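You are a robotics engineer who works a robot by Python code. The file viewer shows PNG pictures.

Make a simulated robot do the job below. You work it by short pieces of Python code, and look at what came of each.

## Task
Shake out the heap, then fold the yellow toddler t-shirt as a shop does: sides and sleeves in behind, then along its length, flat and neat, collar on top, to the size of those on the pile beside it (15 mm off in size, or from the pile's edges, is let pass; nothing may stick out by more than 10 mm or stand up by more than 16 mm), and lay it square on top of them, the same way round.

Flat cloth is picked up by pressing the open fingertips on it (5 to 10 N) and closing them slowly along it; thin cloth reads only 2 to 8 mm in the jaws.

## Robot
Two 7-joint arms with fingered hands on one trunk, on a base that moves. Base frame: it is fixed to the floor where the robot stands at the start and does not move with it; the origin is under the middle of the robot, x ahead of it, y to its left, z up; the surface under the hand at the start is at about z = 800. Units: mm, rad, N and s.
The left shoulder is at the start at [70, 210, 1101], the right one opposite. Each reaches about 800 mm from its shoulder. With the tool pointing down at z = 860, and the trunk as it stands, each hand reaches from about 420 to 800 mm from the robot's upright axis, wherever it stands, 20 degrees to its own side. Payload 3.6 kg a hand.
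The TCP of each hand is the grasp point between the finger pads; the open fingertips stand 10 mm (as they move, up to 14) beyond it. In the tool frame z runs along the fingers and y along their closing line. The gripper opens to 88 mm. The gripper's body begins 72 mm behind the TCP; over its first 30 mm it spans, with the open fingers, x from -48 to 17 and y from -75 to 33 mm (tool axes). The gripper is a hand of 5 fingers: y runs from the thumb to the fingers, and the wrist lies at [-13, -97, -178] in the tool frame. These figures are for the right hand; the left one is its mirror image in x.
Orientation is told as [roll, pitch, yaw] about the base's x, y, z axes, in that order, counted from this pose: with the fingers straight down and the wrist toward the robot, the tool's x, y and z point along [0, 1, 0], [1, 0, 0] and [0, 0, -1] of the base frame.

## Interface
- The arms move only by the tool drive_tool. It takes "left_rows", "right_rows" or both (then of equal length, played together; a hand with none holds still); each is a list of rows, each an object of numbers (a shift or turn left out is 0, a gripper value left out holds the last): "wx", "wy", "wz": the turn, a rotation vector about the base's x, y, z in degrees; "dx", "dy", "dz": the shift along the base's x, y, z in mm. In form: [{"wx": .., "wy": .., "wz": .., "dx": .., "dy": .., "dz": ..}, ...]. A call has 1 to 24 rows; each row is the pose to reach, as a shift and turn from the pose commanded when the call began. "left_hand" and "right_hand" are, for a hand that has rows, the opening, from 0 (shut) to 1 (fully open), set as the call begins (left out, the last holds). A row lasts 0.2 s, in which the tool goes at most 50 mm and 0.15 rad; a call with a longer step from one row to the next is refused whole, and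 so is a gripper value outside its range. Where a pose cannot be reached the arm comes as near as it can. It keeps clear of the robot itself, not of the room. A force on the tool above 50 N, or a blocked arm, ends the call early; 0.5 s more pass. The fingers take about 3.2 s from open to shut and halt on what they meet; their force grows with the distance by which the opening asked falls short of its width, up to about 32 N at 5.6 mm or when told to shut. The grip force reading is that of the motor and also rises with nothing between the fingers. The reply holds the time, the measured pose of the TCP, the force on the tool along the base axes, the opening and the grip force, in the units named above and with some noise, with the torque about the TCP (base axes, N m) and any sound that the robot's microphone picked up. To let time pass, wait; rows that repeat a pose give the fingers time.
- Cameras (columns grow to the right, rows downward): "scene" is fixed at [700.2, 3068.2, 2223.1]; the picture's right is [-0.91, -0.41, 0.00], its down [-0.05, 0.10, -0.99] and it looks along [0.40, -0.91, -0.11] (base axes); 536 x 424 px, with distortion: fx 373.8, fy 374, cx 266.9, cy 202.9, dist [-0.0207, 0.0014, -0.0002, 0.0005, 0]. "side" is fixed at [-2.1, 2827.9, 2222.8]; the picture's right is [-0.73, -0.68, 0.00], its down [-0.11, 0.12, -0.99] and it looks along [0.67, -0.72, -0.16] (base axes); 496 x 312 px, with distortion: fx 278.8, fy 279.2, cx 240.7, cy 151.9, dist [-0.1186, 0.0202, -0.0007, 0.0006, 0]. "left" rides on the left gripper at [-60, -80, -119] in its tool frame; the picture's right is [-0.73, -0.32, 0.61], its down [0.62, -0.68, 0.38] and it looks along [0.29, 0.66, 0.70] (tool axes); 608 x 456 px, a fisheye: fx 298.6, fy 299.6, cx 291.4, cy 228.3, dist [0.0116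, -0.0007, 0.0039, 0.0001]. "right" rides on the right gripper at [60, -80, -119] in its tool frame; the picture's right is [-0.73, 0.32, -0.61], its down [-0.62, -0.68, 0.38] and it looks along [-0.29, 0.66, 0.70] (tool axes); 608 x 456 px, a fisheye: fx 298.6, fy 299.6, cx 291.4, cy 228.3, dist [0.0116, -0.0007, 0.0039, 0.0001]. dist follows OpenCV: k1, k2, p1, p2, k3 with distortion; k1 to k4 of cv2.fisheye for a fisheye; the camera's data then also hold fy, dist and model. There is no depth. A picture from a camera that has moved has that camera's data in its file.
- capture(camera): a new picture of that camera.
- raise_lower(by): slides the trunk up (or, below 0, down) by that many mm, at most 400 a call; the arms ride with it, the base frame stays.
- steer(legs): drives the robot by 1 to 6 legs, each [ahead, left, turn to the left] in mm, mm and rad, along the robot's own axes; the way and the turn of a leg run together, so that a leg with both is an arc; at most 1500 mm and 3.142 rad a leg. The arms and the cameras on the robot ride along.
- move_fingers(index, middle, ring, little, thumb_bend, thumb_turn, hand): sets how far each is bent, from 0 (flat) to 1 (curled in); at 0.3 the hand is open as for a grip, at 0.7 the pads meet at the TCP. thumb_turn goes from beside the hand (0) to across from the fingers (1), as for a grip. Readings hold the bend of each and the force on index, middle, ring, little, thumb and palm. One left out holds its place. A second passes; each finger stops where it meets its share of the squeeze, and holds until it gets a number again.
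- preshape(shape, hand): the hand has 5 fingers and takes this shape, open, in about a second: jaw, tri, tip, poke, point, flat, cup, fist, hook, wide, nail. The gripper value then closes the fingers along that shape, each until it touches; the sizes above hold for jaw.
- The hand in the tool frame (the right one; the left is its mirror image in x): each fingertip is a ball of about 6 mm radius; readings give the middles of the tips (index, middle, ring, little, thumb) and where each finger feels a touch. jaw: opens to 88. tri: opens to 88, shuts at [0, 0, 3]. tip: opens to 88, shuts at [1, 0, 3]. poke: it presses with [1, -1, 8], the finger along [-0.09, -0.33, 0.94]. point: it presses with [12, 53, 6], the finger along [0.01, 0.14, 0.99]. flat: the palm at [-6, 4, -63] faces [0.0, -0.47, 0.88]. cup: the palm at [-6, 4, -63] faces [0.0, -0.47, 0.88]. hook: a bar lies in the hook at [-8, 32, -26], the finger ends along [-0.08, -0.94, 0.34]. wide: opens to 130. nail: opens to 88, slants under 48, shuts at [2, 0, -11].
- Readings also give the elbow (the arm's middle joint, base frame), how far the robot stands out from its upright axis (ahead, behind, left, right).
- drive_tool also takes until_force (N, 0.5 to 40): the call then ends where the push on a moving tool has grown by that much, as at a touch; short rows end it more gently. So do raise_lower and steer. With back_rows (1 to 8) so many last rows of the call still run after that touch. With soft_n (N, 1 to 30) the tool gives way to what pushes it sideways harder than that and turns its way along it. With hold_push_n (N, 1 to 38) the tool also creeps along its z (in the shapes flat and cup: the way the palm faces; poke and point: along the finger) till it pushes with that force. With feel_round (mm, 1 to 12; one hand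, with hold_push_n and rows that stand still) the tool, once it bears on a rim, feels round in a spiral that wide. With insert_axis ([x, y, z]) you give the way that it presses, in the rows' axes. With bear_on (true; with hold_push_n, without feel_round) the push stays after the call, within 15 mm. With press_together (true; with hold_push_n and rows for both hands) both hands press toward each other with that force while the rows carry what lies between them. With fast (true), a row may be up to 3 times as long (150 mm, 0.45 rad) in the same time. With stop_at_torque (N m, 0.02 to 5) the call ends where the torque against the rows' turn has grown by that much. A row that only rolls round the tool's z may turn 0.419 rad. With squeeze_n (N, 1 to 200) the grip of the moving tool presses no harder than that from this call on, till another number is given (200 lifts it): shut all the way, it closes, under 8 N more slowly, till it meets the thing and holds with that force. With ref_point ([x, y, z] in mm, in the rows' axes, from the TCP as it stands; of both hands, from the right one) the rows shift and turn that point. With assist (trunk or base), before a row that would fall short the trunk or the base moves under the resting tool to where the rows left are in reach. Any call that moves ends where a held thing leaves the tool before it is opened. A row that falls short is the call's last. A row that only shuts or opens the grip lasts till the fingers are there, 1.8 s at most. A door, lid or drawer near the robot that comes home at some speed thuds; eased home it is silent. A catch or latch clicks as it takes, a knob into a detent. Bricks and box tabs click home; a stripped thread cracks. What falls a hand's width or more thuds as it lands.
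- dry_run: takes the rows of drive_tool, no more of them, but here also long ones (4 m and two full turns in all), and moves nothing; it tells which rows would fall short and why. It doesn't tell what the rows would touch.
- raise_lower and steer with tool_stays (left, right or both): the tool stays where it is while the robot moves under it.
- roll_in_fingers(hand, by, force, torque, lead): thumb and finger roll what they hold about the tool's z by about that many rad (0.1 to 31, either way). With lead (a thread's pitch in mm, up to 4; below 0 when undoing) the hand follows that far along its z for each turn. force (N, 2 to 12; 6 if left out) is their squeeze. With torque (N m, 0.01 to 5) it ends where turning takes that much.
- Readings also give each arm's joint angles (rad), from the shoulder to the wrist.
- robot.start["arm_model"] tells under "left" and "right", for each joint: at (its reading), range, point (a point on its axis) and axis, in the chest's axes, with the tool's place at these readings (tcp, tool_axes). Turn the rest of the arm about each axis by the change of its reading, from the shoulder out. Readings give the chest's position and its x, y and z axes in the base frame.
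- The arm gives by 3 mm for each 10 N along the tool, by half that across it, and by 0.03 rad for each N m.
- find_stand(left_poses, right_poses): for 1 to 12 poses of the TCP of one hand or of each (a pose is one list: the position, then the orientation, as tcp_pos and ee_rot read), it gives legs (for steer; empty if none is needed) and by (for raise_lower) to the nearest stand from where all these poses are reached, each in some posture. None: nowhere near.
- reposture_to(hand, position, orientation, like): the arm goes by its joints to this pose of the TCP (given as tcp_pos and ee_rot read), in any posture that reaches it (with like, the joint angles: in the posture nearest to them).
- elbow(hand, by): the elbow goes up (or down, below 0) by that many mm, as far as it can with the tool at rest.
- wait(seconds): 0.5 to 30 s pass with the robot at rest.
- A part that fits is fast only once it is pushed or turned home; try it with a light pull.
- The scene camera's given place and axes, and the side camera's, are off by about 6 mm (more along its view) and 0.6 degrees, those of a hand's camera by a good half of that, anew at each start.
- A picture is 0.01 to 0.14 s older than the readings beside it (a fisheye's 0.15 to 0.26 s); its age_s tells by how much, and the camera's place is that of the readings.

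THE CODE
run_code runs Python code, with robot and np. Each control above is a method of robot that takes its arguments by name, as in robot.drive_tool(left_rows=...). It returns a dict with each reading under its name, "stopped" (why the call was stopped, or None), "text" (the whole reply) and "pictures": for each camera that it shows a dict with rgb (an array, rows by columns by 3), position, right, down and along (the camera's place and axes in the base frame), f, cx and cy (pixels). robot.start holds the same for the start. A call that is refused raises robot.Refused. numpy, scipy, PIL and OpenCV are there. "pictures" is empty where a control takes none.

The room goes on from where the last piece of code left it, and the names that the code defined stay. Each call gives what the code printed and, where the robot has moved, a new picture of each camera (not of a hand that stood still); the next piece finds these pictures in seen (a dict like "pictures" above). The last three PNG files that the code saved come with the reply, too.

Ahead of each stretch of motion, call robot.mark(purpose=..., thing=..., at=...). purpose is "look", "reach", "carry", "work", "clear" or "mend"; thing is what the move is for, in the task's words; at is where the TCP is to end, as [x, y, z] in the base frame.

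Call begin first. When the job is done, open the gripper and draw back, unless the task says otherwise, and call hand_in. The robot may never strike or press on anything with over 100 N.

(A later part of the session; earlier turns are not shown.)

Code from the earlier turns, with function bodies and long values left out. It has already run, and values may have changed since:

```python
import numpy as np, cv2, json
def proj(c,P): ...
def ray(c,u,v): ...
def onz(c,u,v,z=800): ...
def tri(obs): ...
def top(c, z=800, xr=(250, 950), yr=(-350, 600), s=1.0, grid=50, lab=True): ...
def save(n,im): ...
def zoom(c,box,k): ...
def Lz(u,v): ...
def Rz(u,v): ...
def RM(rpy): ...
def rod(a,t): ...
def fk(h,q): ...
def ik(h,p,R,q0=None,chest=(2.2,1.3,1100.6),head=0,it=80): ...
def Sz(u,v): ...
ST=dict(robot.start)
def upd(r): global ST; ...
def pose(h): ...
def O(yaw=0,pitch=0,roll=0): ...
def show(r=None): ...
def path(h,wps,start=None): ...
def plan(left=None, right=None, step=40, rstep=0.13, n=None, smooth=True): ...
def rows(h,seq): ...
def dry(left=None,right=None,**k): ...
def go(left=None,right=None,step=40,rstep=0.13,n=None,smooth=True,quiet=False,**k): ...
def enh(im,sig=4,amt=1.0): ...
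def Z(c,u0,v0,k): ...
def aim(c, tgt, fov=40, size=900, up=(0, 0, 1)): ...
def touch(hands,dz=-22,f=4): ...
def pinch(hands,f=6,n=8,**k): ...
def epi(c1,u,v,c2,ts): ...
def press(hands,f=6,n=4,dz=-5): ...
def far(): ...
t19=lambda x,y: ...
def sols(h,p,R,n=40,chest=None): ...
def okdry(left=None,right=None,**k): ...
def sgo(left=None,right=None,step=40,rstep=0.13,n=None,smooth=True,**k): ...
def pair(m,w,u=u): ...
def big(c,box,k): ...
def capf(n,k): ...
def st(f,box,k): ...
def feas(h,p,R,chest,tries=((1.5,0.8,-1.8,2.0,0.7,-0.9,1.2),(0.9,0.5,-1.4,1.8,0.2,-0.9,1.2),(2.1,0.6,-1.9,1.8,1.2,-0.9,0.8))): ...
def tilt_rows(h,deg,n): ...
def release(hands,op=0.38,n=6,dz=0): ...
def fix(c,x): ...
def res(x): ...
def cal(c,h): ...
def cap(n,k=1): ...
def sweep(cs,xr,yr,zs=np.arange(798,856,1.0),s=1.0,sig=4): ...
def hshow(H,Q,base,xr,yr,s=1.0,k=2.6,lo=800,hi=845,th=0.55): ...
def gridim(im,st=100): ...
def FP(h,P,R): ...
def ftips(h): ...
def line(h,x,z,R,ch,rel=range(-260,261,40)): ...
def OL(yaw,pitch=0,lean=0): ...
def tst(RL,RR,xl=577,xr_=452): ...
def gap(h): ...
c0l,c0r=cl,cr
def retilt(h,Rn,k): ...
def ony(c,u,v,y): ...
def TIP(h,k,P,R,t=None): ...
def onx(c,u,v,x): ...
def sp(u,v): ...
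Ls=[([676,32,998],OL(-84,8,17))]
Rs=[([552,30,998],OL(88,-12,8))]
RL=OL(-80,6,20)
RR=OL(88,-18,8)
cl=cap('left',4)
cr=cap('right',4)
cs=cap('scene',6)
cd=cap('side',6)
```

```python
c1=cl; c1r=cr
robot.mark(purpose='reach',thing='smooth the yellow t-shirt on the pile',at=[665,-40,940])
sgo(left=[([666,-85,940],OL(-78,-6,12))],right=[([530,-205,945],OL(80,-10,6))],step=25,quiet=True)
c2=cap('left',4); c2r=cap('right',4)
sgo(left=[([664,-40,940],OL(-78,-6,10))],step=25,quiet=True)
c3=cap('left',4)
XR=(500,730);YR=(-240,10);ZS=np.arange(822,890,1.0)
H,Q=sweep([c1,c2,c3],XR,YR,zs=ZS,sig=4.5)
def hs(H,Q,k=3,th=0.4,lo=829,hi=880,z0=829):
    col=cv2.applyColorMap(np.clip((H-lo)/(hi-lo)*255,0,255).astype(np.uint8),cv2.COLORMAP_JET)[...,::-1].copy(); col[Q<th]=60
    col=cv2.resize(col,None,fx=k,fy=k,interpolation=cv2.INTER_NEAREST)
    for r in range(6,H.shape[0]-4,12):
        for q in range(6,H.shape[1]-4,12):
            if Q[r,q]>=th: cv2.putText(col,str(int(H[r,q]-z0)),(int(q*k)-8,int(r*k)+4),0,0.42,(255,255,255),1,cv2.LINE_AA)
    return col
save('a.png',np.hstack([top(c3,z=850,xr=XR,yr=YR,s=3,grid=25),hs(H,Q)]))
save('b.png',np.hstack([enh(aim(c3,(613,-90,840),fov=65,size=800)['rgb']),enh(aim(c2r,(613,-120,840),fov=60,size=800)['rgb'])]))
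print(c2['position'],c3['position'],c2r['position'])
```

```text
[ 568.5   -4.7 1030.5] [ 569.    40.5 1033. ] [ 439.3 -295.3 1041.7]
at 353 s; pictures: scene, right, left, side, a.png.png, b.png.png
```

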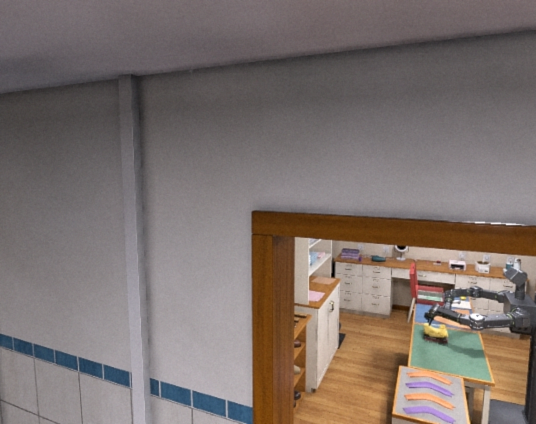

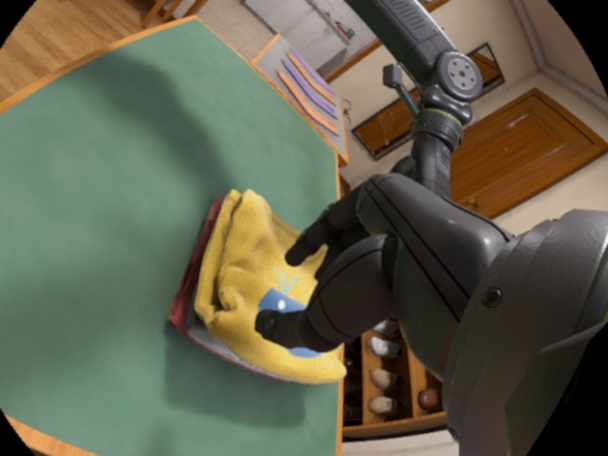

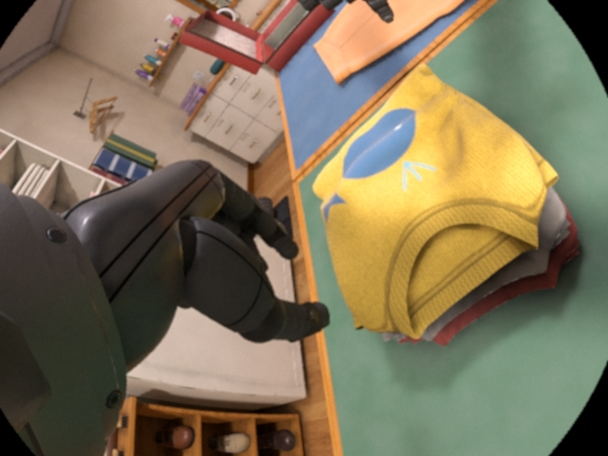

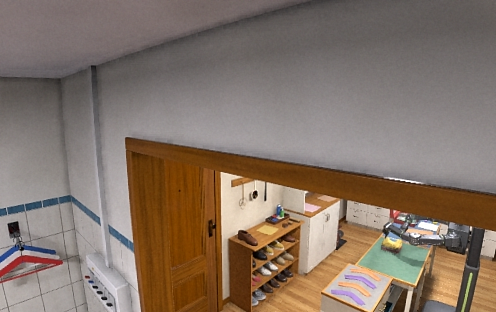

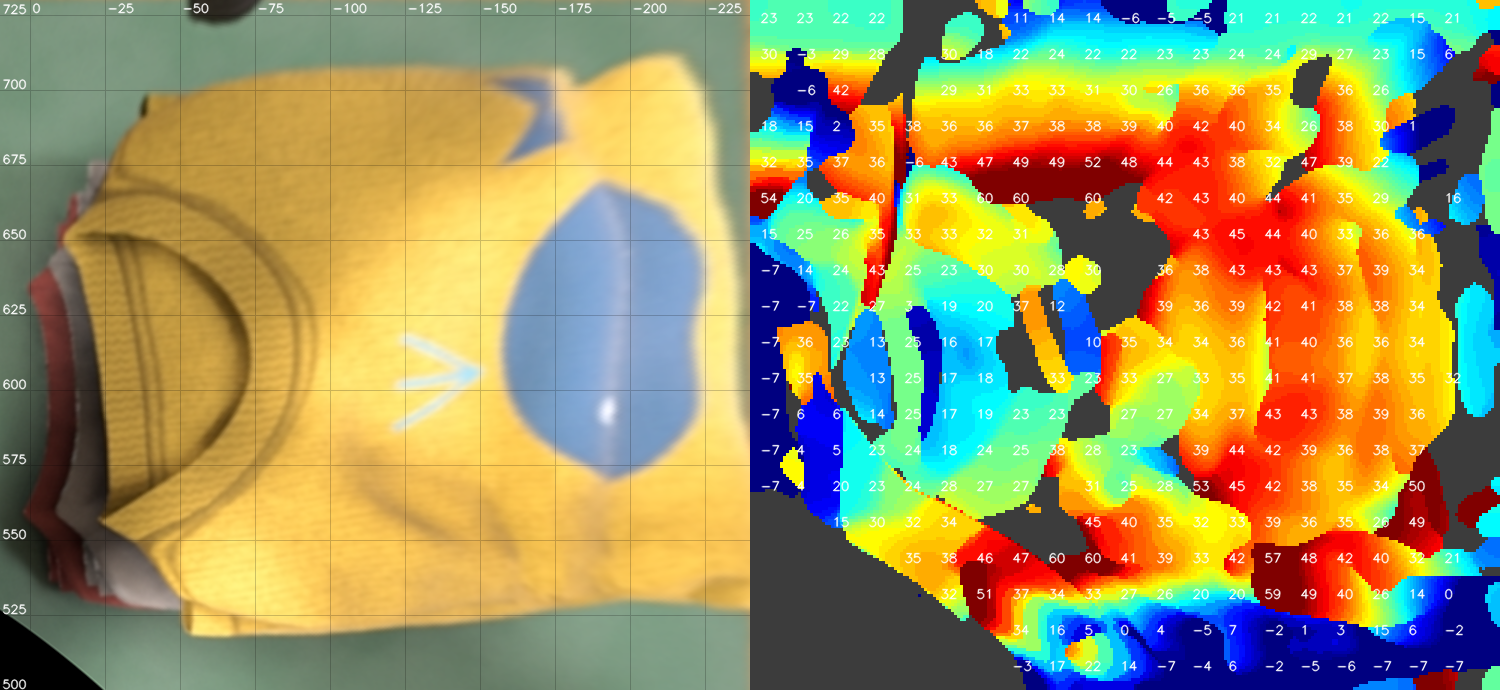

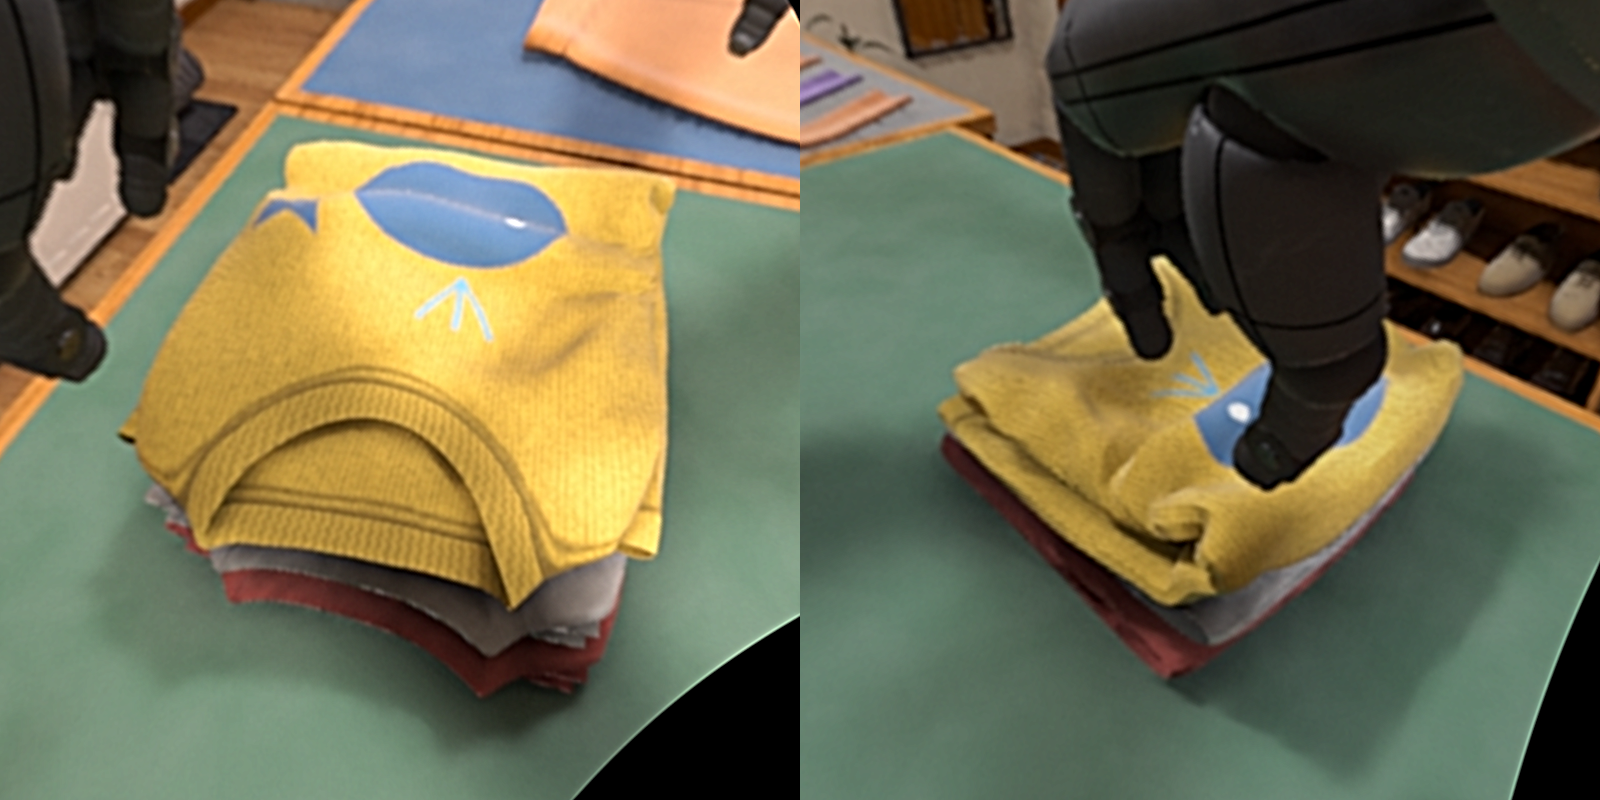

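```python
c3=cap('left',10)
V3=aim(c3,(613,-35,835),fov=58,size=1200); V2=aim(c2,(613,-35,835),fov=60,size=1200)
V0=aim(c0l,(590,-25,820),fov=36,size=1200)
def br(im,g=0.75): return (255*(im/255.)**g).astype(np.uint8)
save('a.png',gridim(br(V3['rgb']))[350:950]); save('b.png',gridim(br(V2['rgb']))[350:950]); save('c.png',gridim(V0['rgb'])[350:850])
```

```text
at 353 s; pictures: a.png.png, b.png.png, c.png.png
```

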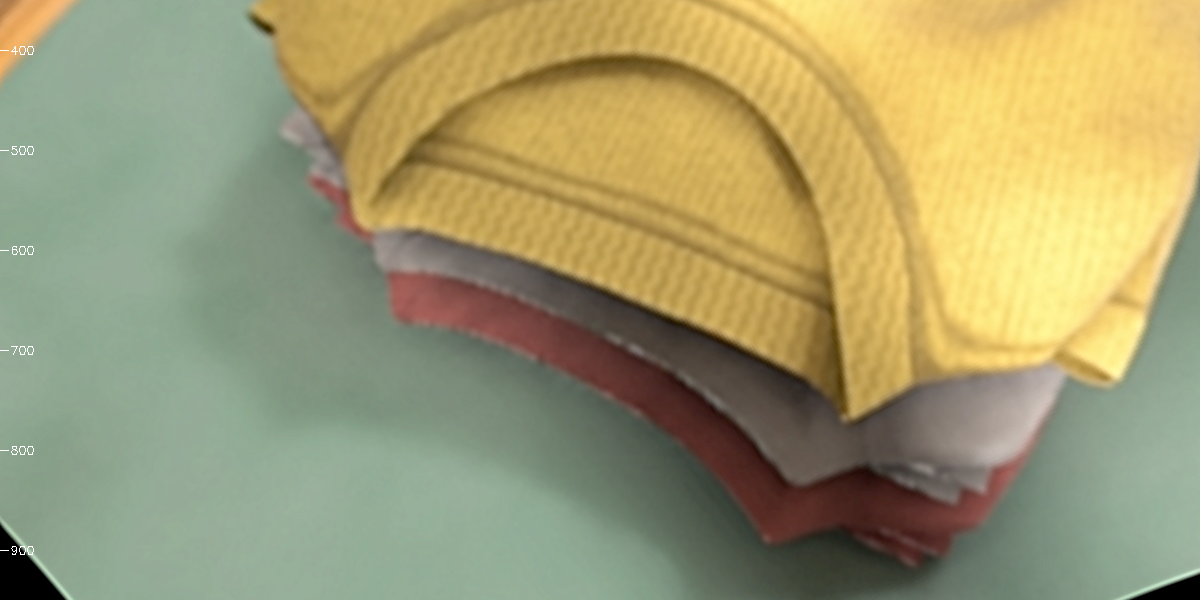

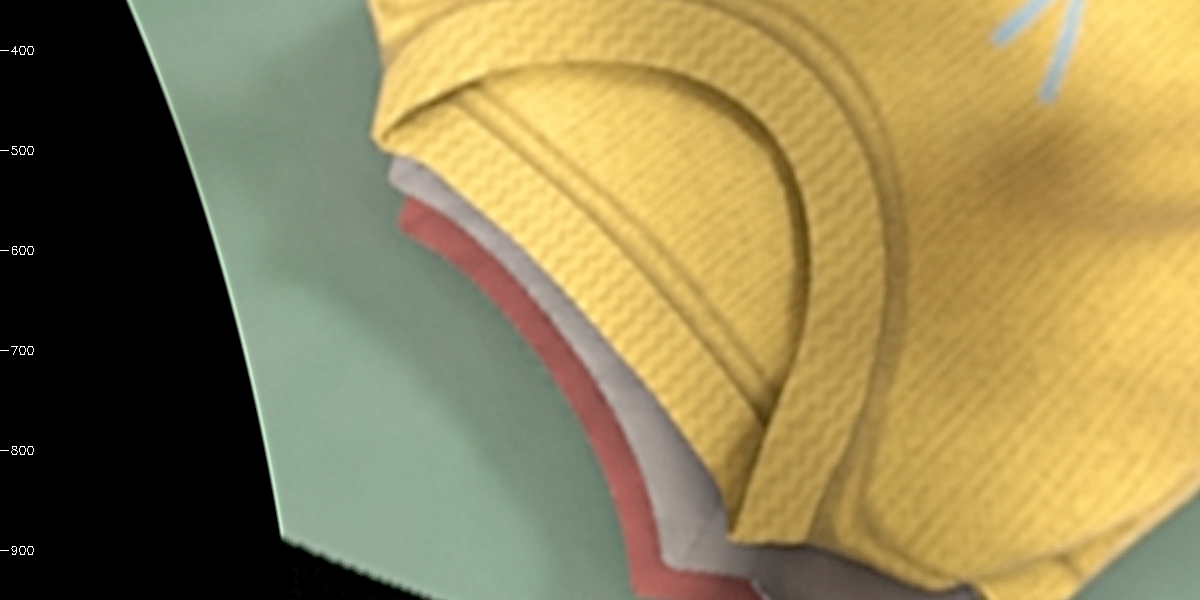

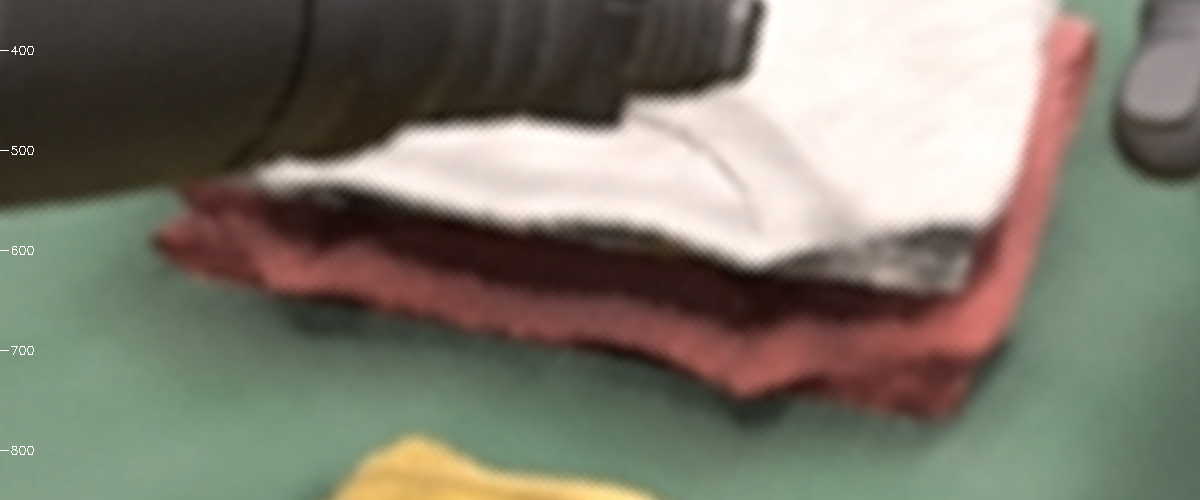

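```python
def T_(nm,*a):
    P,e=tri(list(a)); print(nm,P.round(0),'err',max(np.abs(x).max() for x in e).round(1))
T_('white near tip',(V3,795,836),(V2,668,916),(V0,762,620))
T_('white far tip',(V3,378,615),(V2,390,533))
T_('red near tip',(V3,768,892),(V0,745,750))
T_('red far tip',(V3,398,670),(V2,400,580))
T_('white near hem',(V3,958,851),(V0,958,640))
T_('white near shoulder',(V3,992,815),(V0,985,578))
T_('red near hem',(V3,915,915),(V0,950,768))
T_('yellow near tip',(V3,850,770),(V2,730,890))
T_('yellow far tip',(V3,365,576),(V2,380,492))
for z in (832,838): print('yellow hem near',onz(V3,1118,730,z).round(0),'far',onz(V3,252,365,z).round(0))
print('white far hem',onz(V3,282,482,822).round(0))
W2=aim(c2r,(560,-120,835),fov=55,size=1200); W1=aim(c1r,(560,-120,835),fov=60,size=1200)
save('a.png',gridim(br(W2['rgb']))[250:1050]); save('b.png',gridim(br(W1['rgb']))[250:1050])
```

```text
white near tip [557. -13. 828.] err 7.1
white far tip [646.  -8. 842.] err 3.2
red near tip [557.  -7. 806.] err 0.7
red far tip [643.  -5. 823.] err 1.8
white near hem [528. -30. 821.] err 8.5
white near shoulder [526. -37. 829.] err 12.5
red near hem [526. -20. 801.] err 11.9
yellow near tip [556. -22. 854.] err 1.1
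yellow far tip [649. -11. 853.] err 0.7
yellow hem near [514. -63. 832.] far [710. -47. 832.]
yellow hem near [515. -60. 838.] far [706. -44. 838.]
white far hem [692. -29. 822.]
at 353 s; pictures: a.png.png, b.png.png
```

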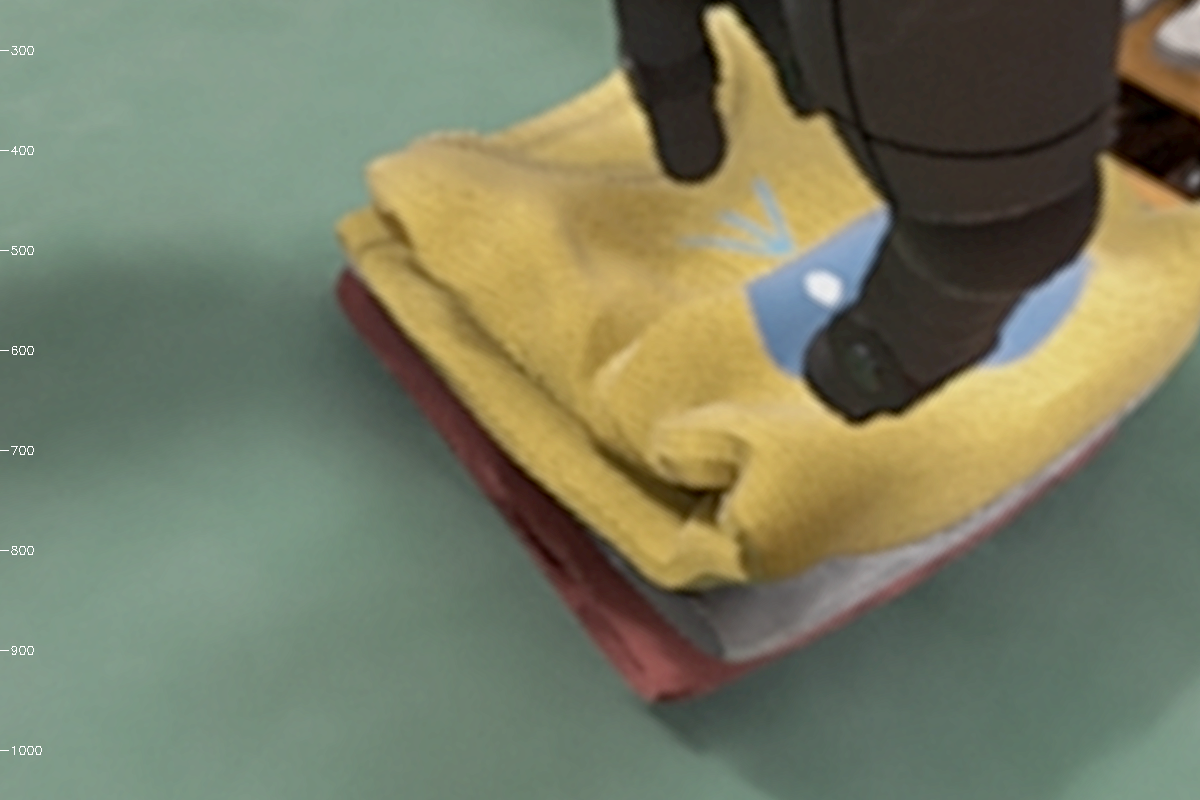

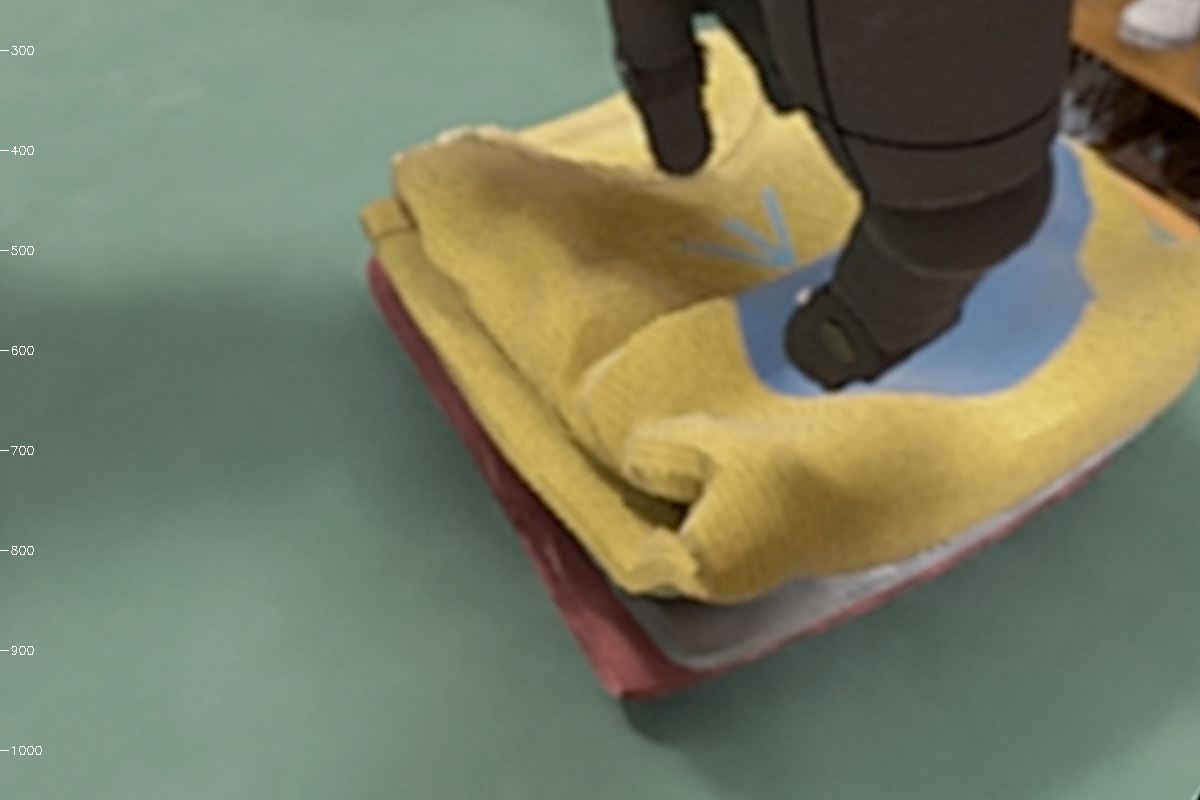

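```python
T_('yellow near hem',(V3,1118,730),(W2,338,478),(W1,362,463))
T_('yellow near hem stitch',(V3,1143,655),(W2,352,500),(W1,374,487))
T_('yellow near shoulder',(V3,1060,705),(W2,370,422),(W1,394,408))
T_('yellow near fold bottom corner',(W2,672,838),(W1,622,838))
T_('white near fold corner',(W2,725,910),(W1,690,916))
T_('red near fold corner',(W2,652,950),(W1,622,947))
X3=aim(c3,(613,-190,855),fov=45,size=1200); X1=aim(c1,(613,-190,855),fov=62,size=1200)
save('a.png',gridim(enh(X3['rgb']))[350:850]); save('b.png',gridim(enh(X1['rgb']))[300:900])
T_('fish eye',(W2,822,537),(aim(c3,(613,-90,840),fov=65,size=800),514,222))
T_('spout',(W2,790,500),(aim(c3,(613,-90,840),fov=65,size=800),460,283))
```

```text
yellow near hem [520. -54. 850.] err 5.5
yellow near hem stitch [519. -68. 852.] err 4.3
yellow near shoulder [533. -48. 860.] err 8.4
yellow near fold bottom corner [ 521. -199.  859.] err 6.5
white near fold corner [ 539. -200.  815.] err 0.1
red near fold corner [ 527. -190.  795.] err 1.0
fish eye [ 590. -163.  873.] err 0.7
spout [ 605. -138.  859.] err 1.3
at 353 s; pictures: a.png.png, b.png.png
```

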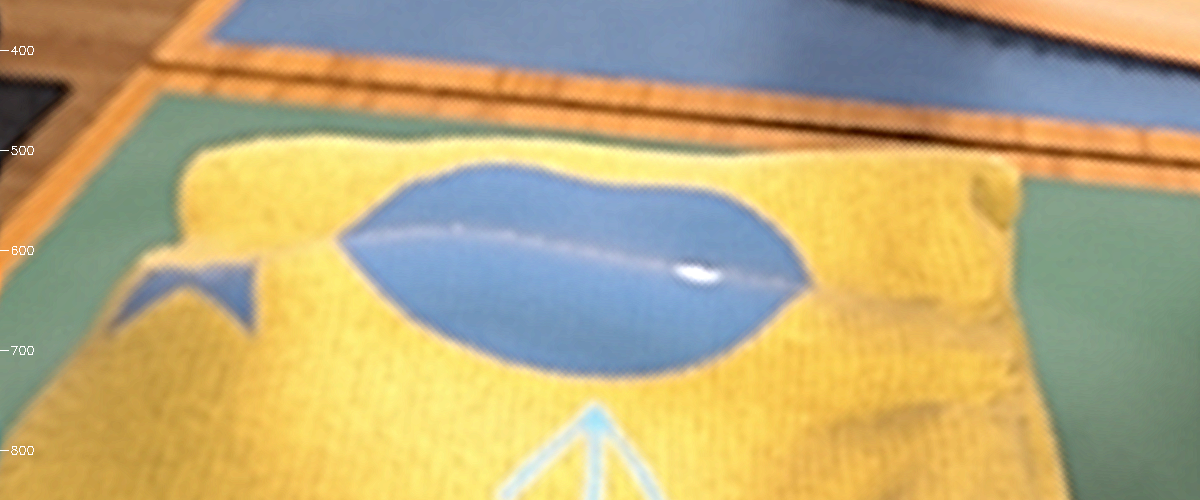

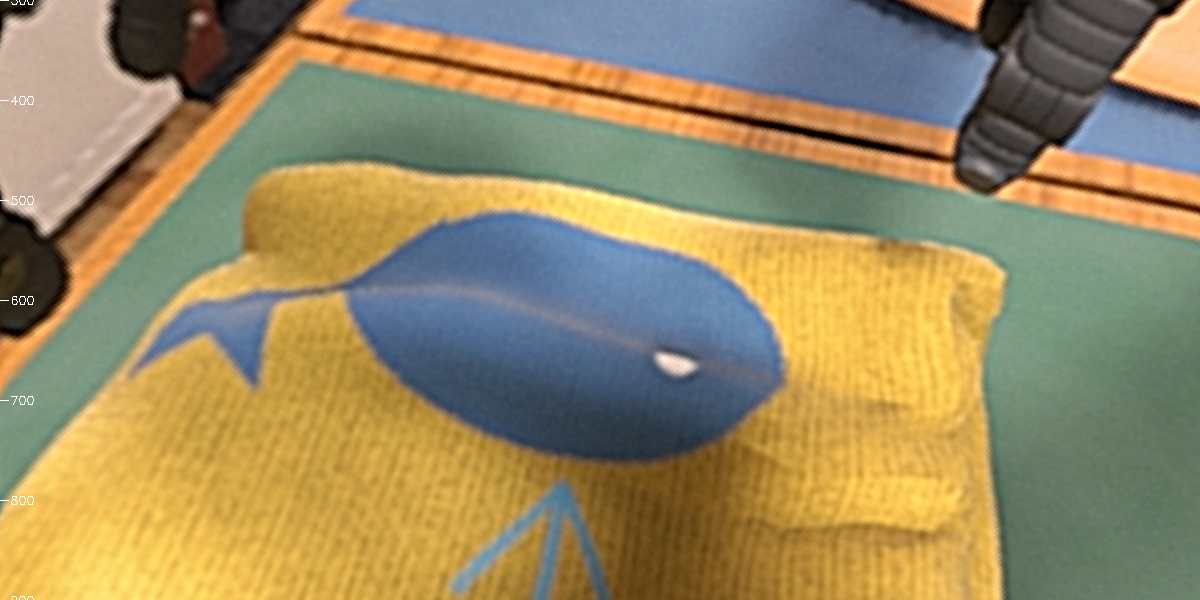

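```python
robot.mark(purpose='reach',thing='near side of the yellow t-shirt on the pile',at=[535,-140,800])
upd(robot.preshape(shape='flat',hand='right'))
Rr=O(88,-20)
print(okdry(right=[FP('right',[545,-66,900],Rr),FP('right',[545,-66,840],Rr),FP('right',[547,-40,840],Rr)]))
sgo(right=[FP('right',[544,-68,905],Rr),FP('right',[544,-68,866],Rr)],step=25,quiet=True)
p,R=pose('right'); print(ST['right_wrist_force'])
r=go(right=[(p+[0,0,-30],Rr)],step=5,until_force=3)
print(ftips('right'))
cl=cap('left',4)
save('b.png',br(aim(cl,(590,-70,840),fov=60,size=1000)['rgb']))
```

```text
True
[-0.7, 0.6, 0.6]
t 356.9 stopped stopped in row 6 (right hand): the force on the tool changed by as much as was asked; the commanded pose now lies on the row's line, as far along as the tool got base [1.7, -111.6, -0.002] chest z 1129.6
  left [664.0, -40.0, 939.6] [ 10.1  -8.  -79.3] F [-0.1, -0.5, 0.0] w 31.8 g 0.1 [0.0, 0.1, 0.1, 0.0, 0.0, 0.0] q [1.459, 0.449, -1.433, 1.016, 1.976, -0.967, -1.04]
  right [533.0, -144.3, 806.4] [ -0.2 -20.7  88.2] F [-0.8, 1.3, 2.5] w 0.0 g 0.0 [0.0, 0.0, 0.0, 0.0, 0.1, 0.0] q [0.99, 0.576, -1.244, 1.34, 2.035, -0.883, -1.234]
  >> ["right joints allow a turn about the tool's z of: [0.524, -0.873]", "stopped in row 6 (right hand): the force on the tool changed by as much as was asked; the commanded pose now lies on the row's line, as far along as the tool got"]
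[[ 525.  -76.  854.]
 [ 545.  -66.  854.]
 [ 562.  -76.  855.]
 [ 580.  -96.  857.]
 [ 500. -113.  860.]]
at 357 s; pictures: scene, right, side, b.png.png
```

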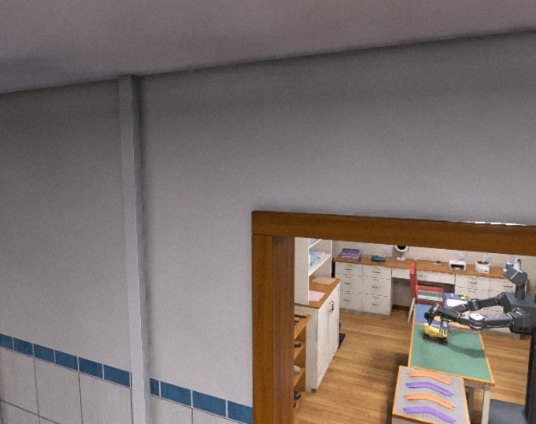

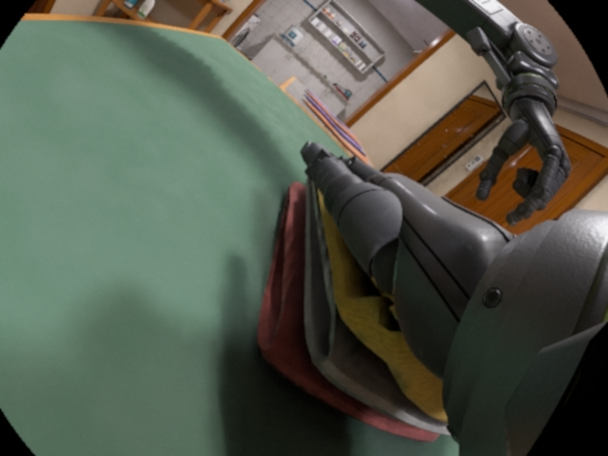

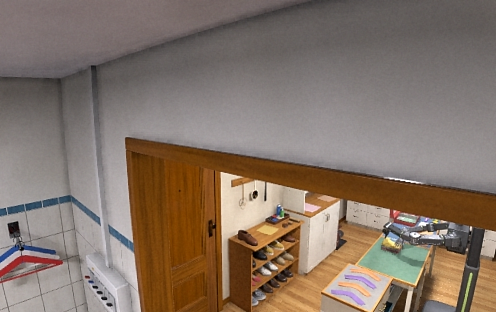

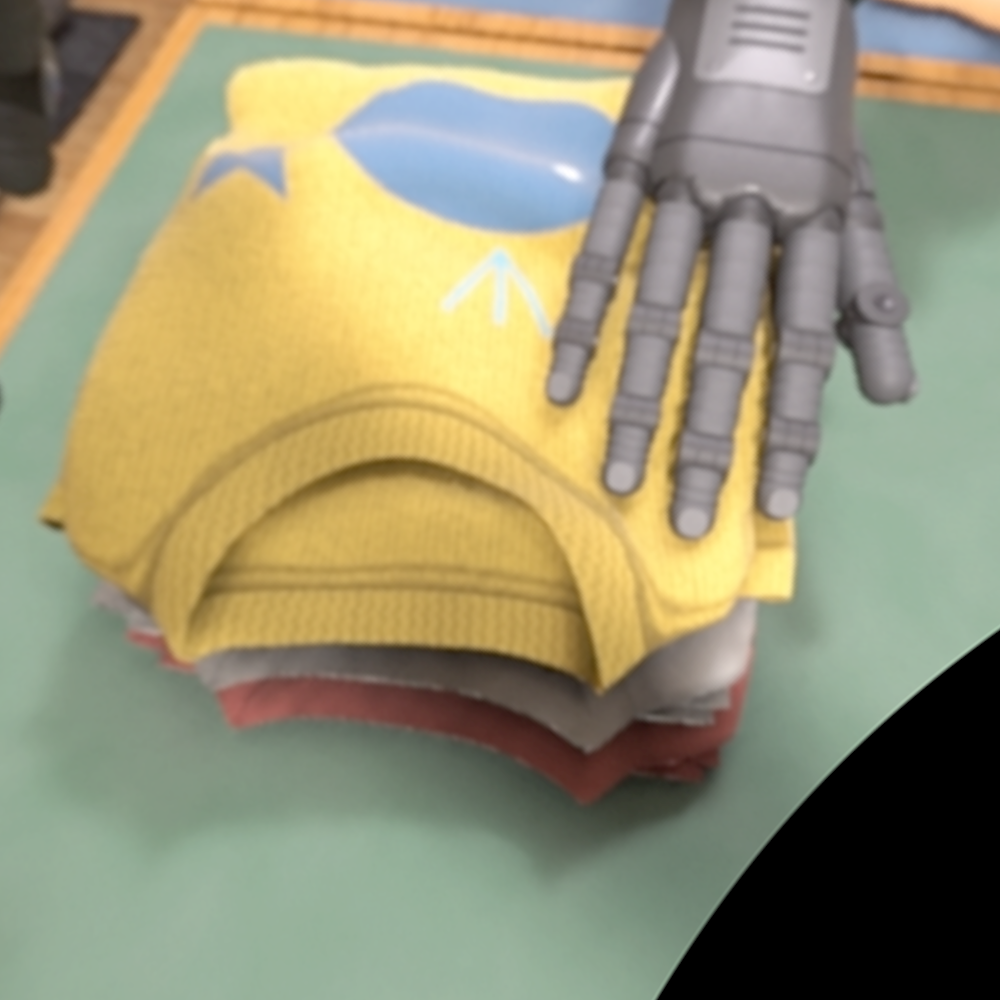

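```python
robot.mark(purpose='work',thing='square the yellow t-shirt on the pile',at=[536,-125,805])
Rr=OL(88,-20,9)
sgo(right=[FP('right',[547,-66,853],Rr)],n=2,quiet=True); print(ST['right_wrist_force'],ftips('right')[:3])
sgo(right=[FP('right',[548,-54,853],Rr)],n=5); print(ftips('right')[:3])
cl=cap('left',4); cr=cap('right',3)
save('b.png',br(aim(cl,(590,-70,840),fov=60,size=1000)['rgb']))
```

```text
[-1.6, 1.6, 1.8] [[528. -72. 853.]
 [547. -64. 854.]
 [566. -75. 855.]]
t 359.6 stopped None base [1.7, -111.6, -0.002] chest z 1129.6
  left [664.1, -40.0, 939.7] [ 10.1  -8.  -79.3] F [-0.2, -0.4, -0.1] w 31.8 g 0.1 [0.1, 0.0, 0.0, 0.0, 0.0, 0.1] q [1.459, 0.449, -1.433, 1.018, 1.976, -0.967, -1.038]
  right [543.7, -130.5, 808.5] [ -9.8 -20.   91.7] F [-0.2, 1.7, -0.2] w 0.0 g 0.1 [0.1, 0.0, 0.0, 0.1, 0.0, 0.0] q [0.981, 0.569, -1.243, 1.398, 1.937, -0.777, -1.269]
  >> ["right joints allow a turn about the tool's z of: [0.349, -1.92]"]
[[528. -62. 854.]
 [547. -52. 855.]
 [566. -62. 857.]]
at 360 s; pictures: scene, right, side, b.png.png
```

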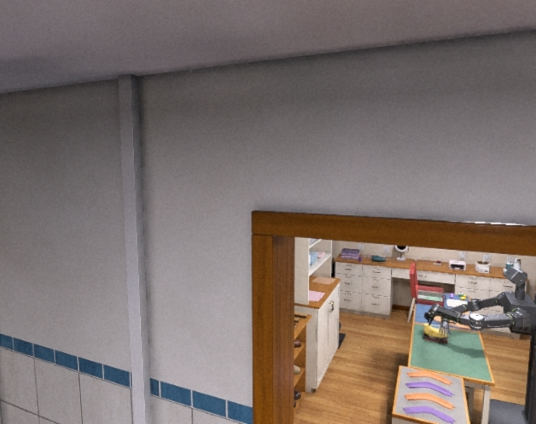

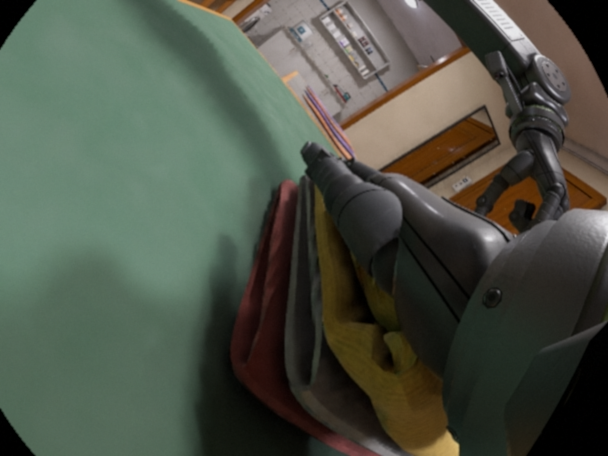

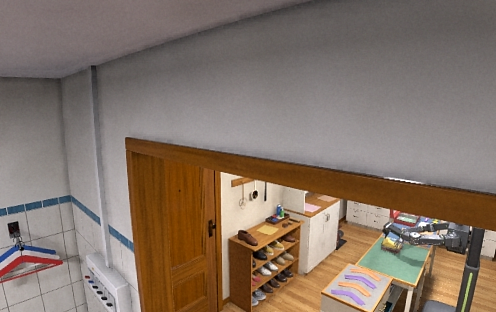

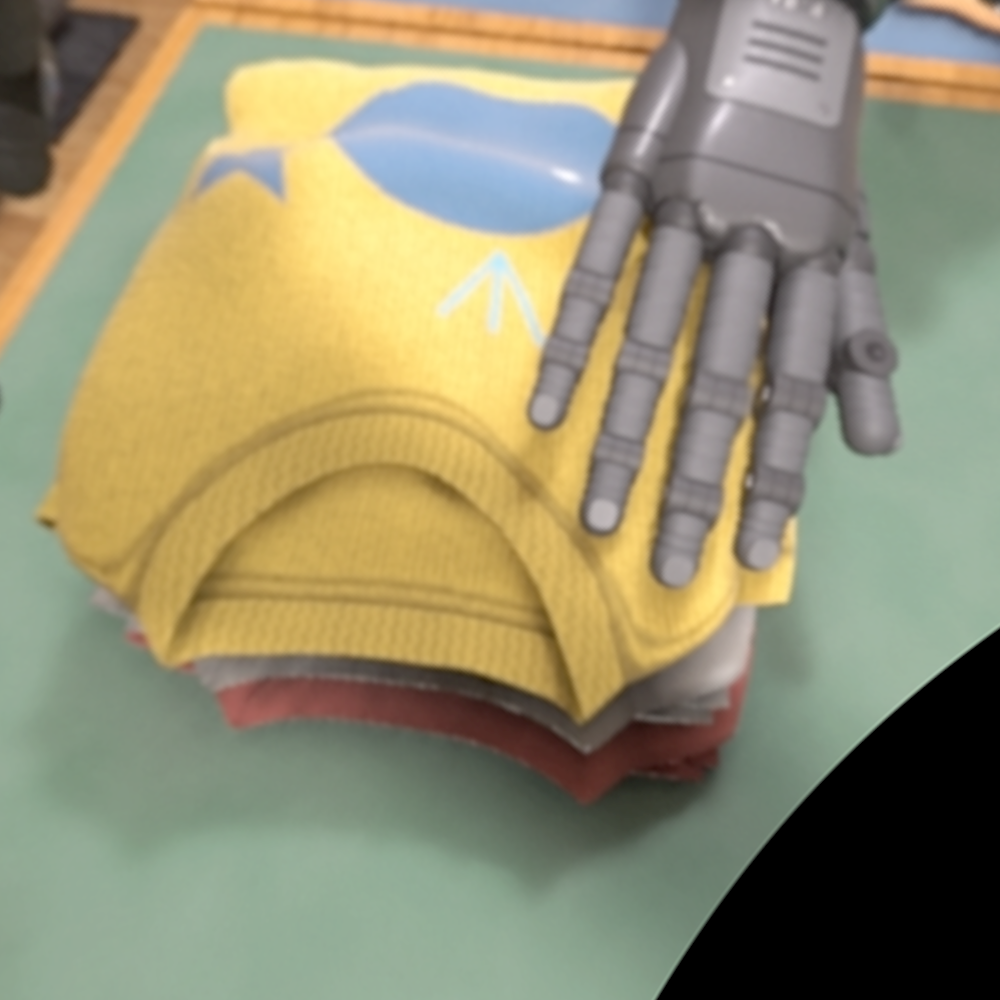

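```python
p,R=pose('right')
sgo(right=[(p+[0,0,10],Rr),(p+[1,-4,22],Rr)],step=12,quiet=True)
r=upd(robot.move_fingers(index=0.2,hand='right')); print(ST['right_fingertips'],ftips('right'))
t=np.array(ST['right_fingertips'][0])
sgo(right=[TIP('right',0,[529,-68,860],Rr)],step=10,quiet=True)
p,R=pose('right')
r=go(right=[(p+[0,0,-16],Rr)],step=4,until_force=3.5)
print(ftips('right'))
cl=cap('left',4)
save('b.png',br(aim(cl,(590,-70,840),fov=60,size=1000)['rgb']))
```

```text
[[7.2, 65.3, -5.7], [-9.3, 86.9, -12.8], [-26.3, 79.9, -16.7], [-45.7, 64.0, -29.6], [33.9, 47.5, -39.2]] [[ 536.  -75.  858.]
 [ 551.  -58.  874.]
 [ 567.  -66.  878.]
 [ 584.  -86.  888.]
 [ 504. -102.  878.]]
t 364.3 stopped stopped in row 4 (right hand): the force on the tool changed by as much as was asked; the commanded pose now lies on the row's line, as far along as the tool got base [1.7, -111.6, -0.002] chest z 1129.8
  left [664.0, -40.1, 939.6] [ 10.1  -8.  -79.3] F [-0.5, -0.1, 0.0] w 31.8 g 0.0 [0.0, 0.1, 0.0, 0.0, 0.0, 0.1] q [1.459, 0.449, -1.433, 1.016, 1.976, -0.967, -1.04]
  right [537.9, -127.7, 827.7] [ -9.2 -20.3  91. ] F [-0.2, 1.3, 1.9] w 32.5 g 0.1 [0.0, 0.0, 0.1, 0.0, 0.1, 0.1] q [1.0, 0.593, -1.237, 1.464, 1.904, -0.775, -1.18]
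  >> ["right joints allow a turn about the tool's z of: [0.349, -2.094]", "stopped in row 4 (right hand): the force on the tool changed by as much as was asked; the commanded pose now lies on the row's line, as far along as the tool got"]
[[530. -69. 853.]
 [543. -52. 873.]
 [561. -60. 875.]
 [577. -80. 884.]
 [498. -95. 875.]]
at 364 s; pictures: scene, right, side, b.png.png
```

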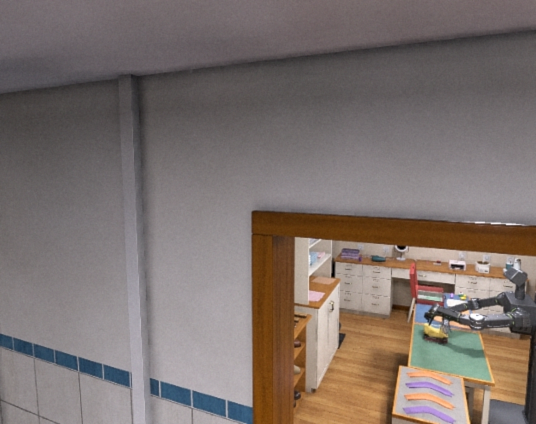

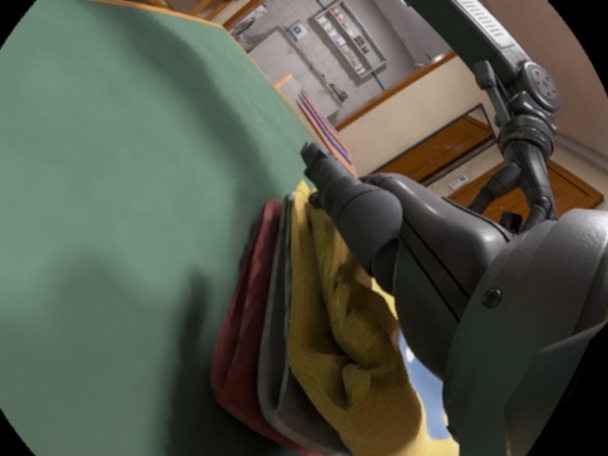

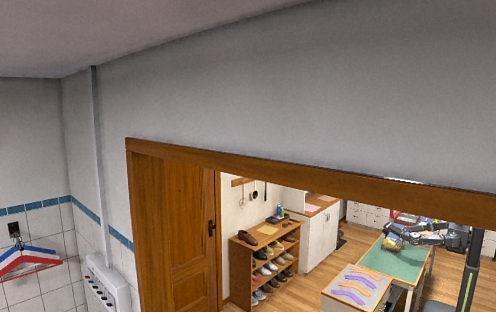

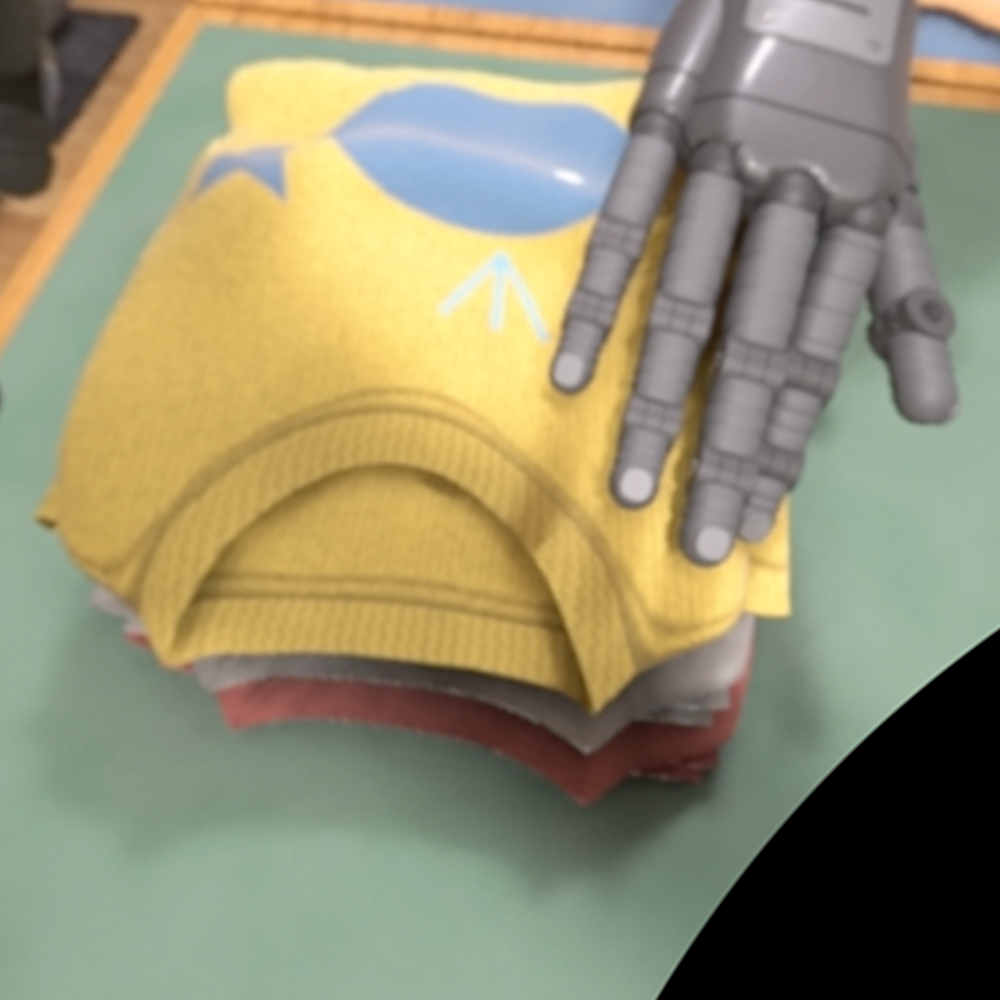

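```python
p,R=pose('right')
sgo(right=[(p+[0,0,-2.5],Rr)],n=1,quiet=True); print(ST['right_wrist_force'])
sgo(right=[(p+[1,17,-2.5],Rr)],n=6); print(ftips('right')[0])
cl=cap('left',4)
save('b.png',br(aim(cl,(590,-70,840),fov=60,size=1000)['rgb']))
```

```text
[0.1, 0.4, 3.7]
t 366.4 stopped None base [1.7, -111.6, -0.002] chest z 1129.8
  left [663.9, -40.2, 939.8] [ 10.1  -8.  -79.3] F [-0.5, -0.1, 0.0] w 31.8 g 0.0 [0.1, 0.0, 0.1, 0.1, 0.1, 0.0] q [1.459, 0.449, -1.433, 1.014, 1.977, -0.967, -1.04]
  right [538.6, -111.1, 825.1] [ -9.7 -20.   91.7] F [-1.5, -0.4, 3.8] w 32.0 g 0.0 [0.0, 0.0, 0.0, 0.0, 0.0, 0.0] q [1.005, 0.55, -1.248, 1.443, 1.876, -0.764, -1.166]
  >> ["right joints allow a turn about the tool's z of: [0.349, -1.92]"]
[531. -53. 851.]
at 366 s; pictures: scene, right, side, b.png.png
```

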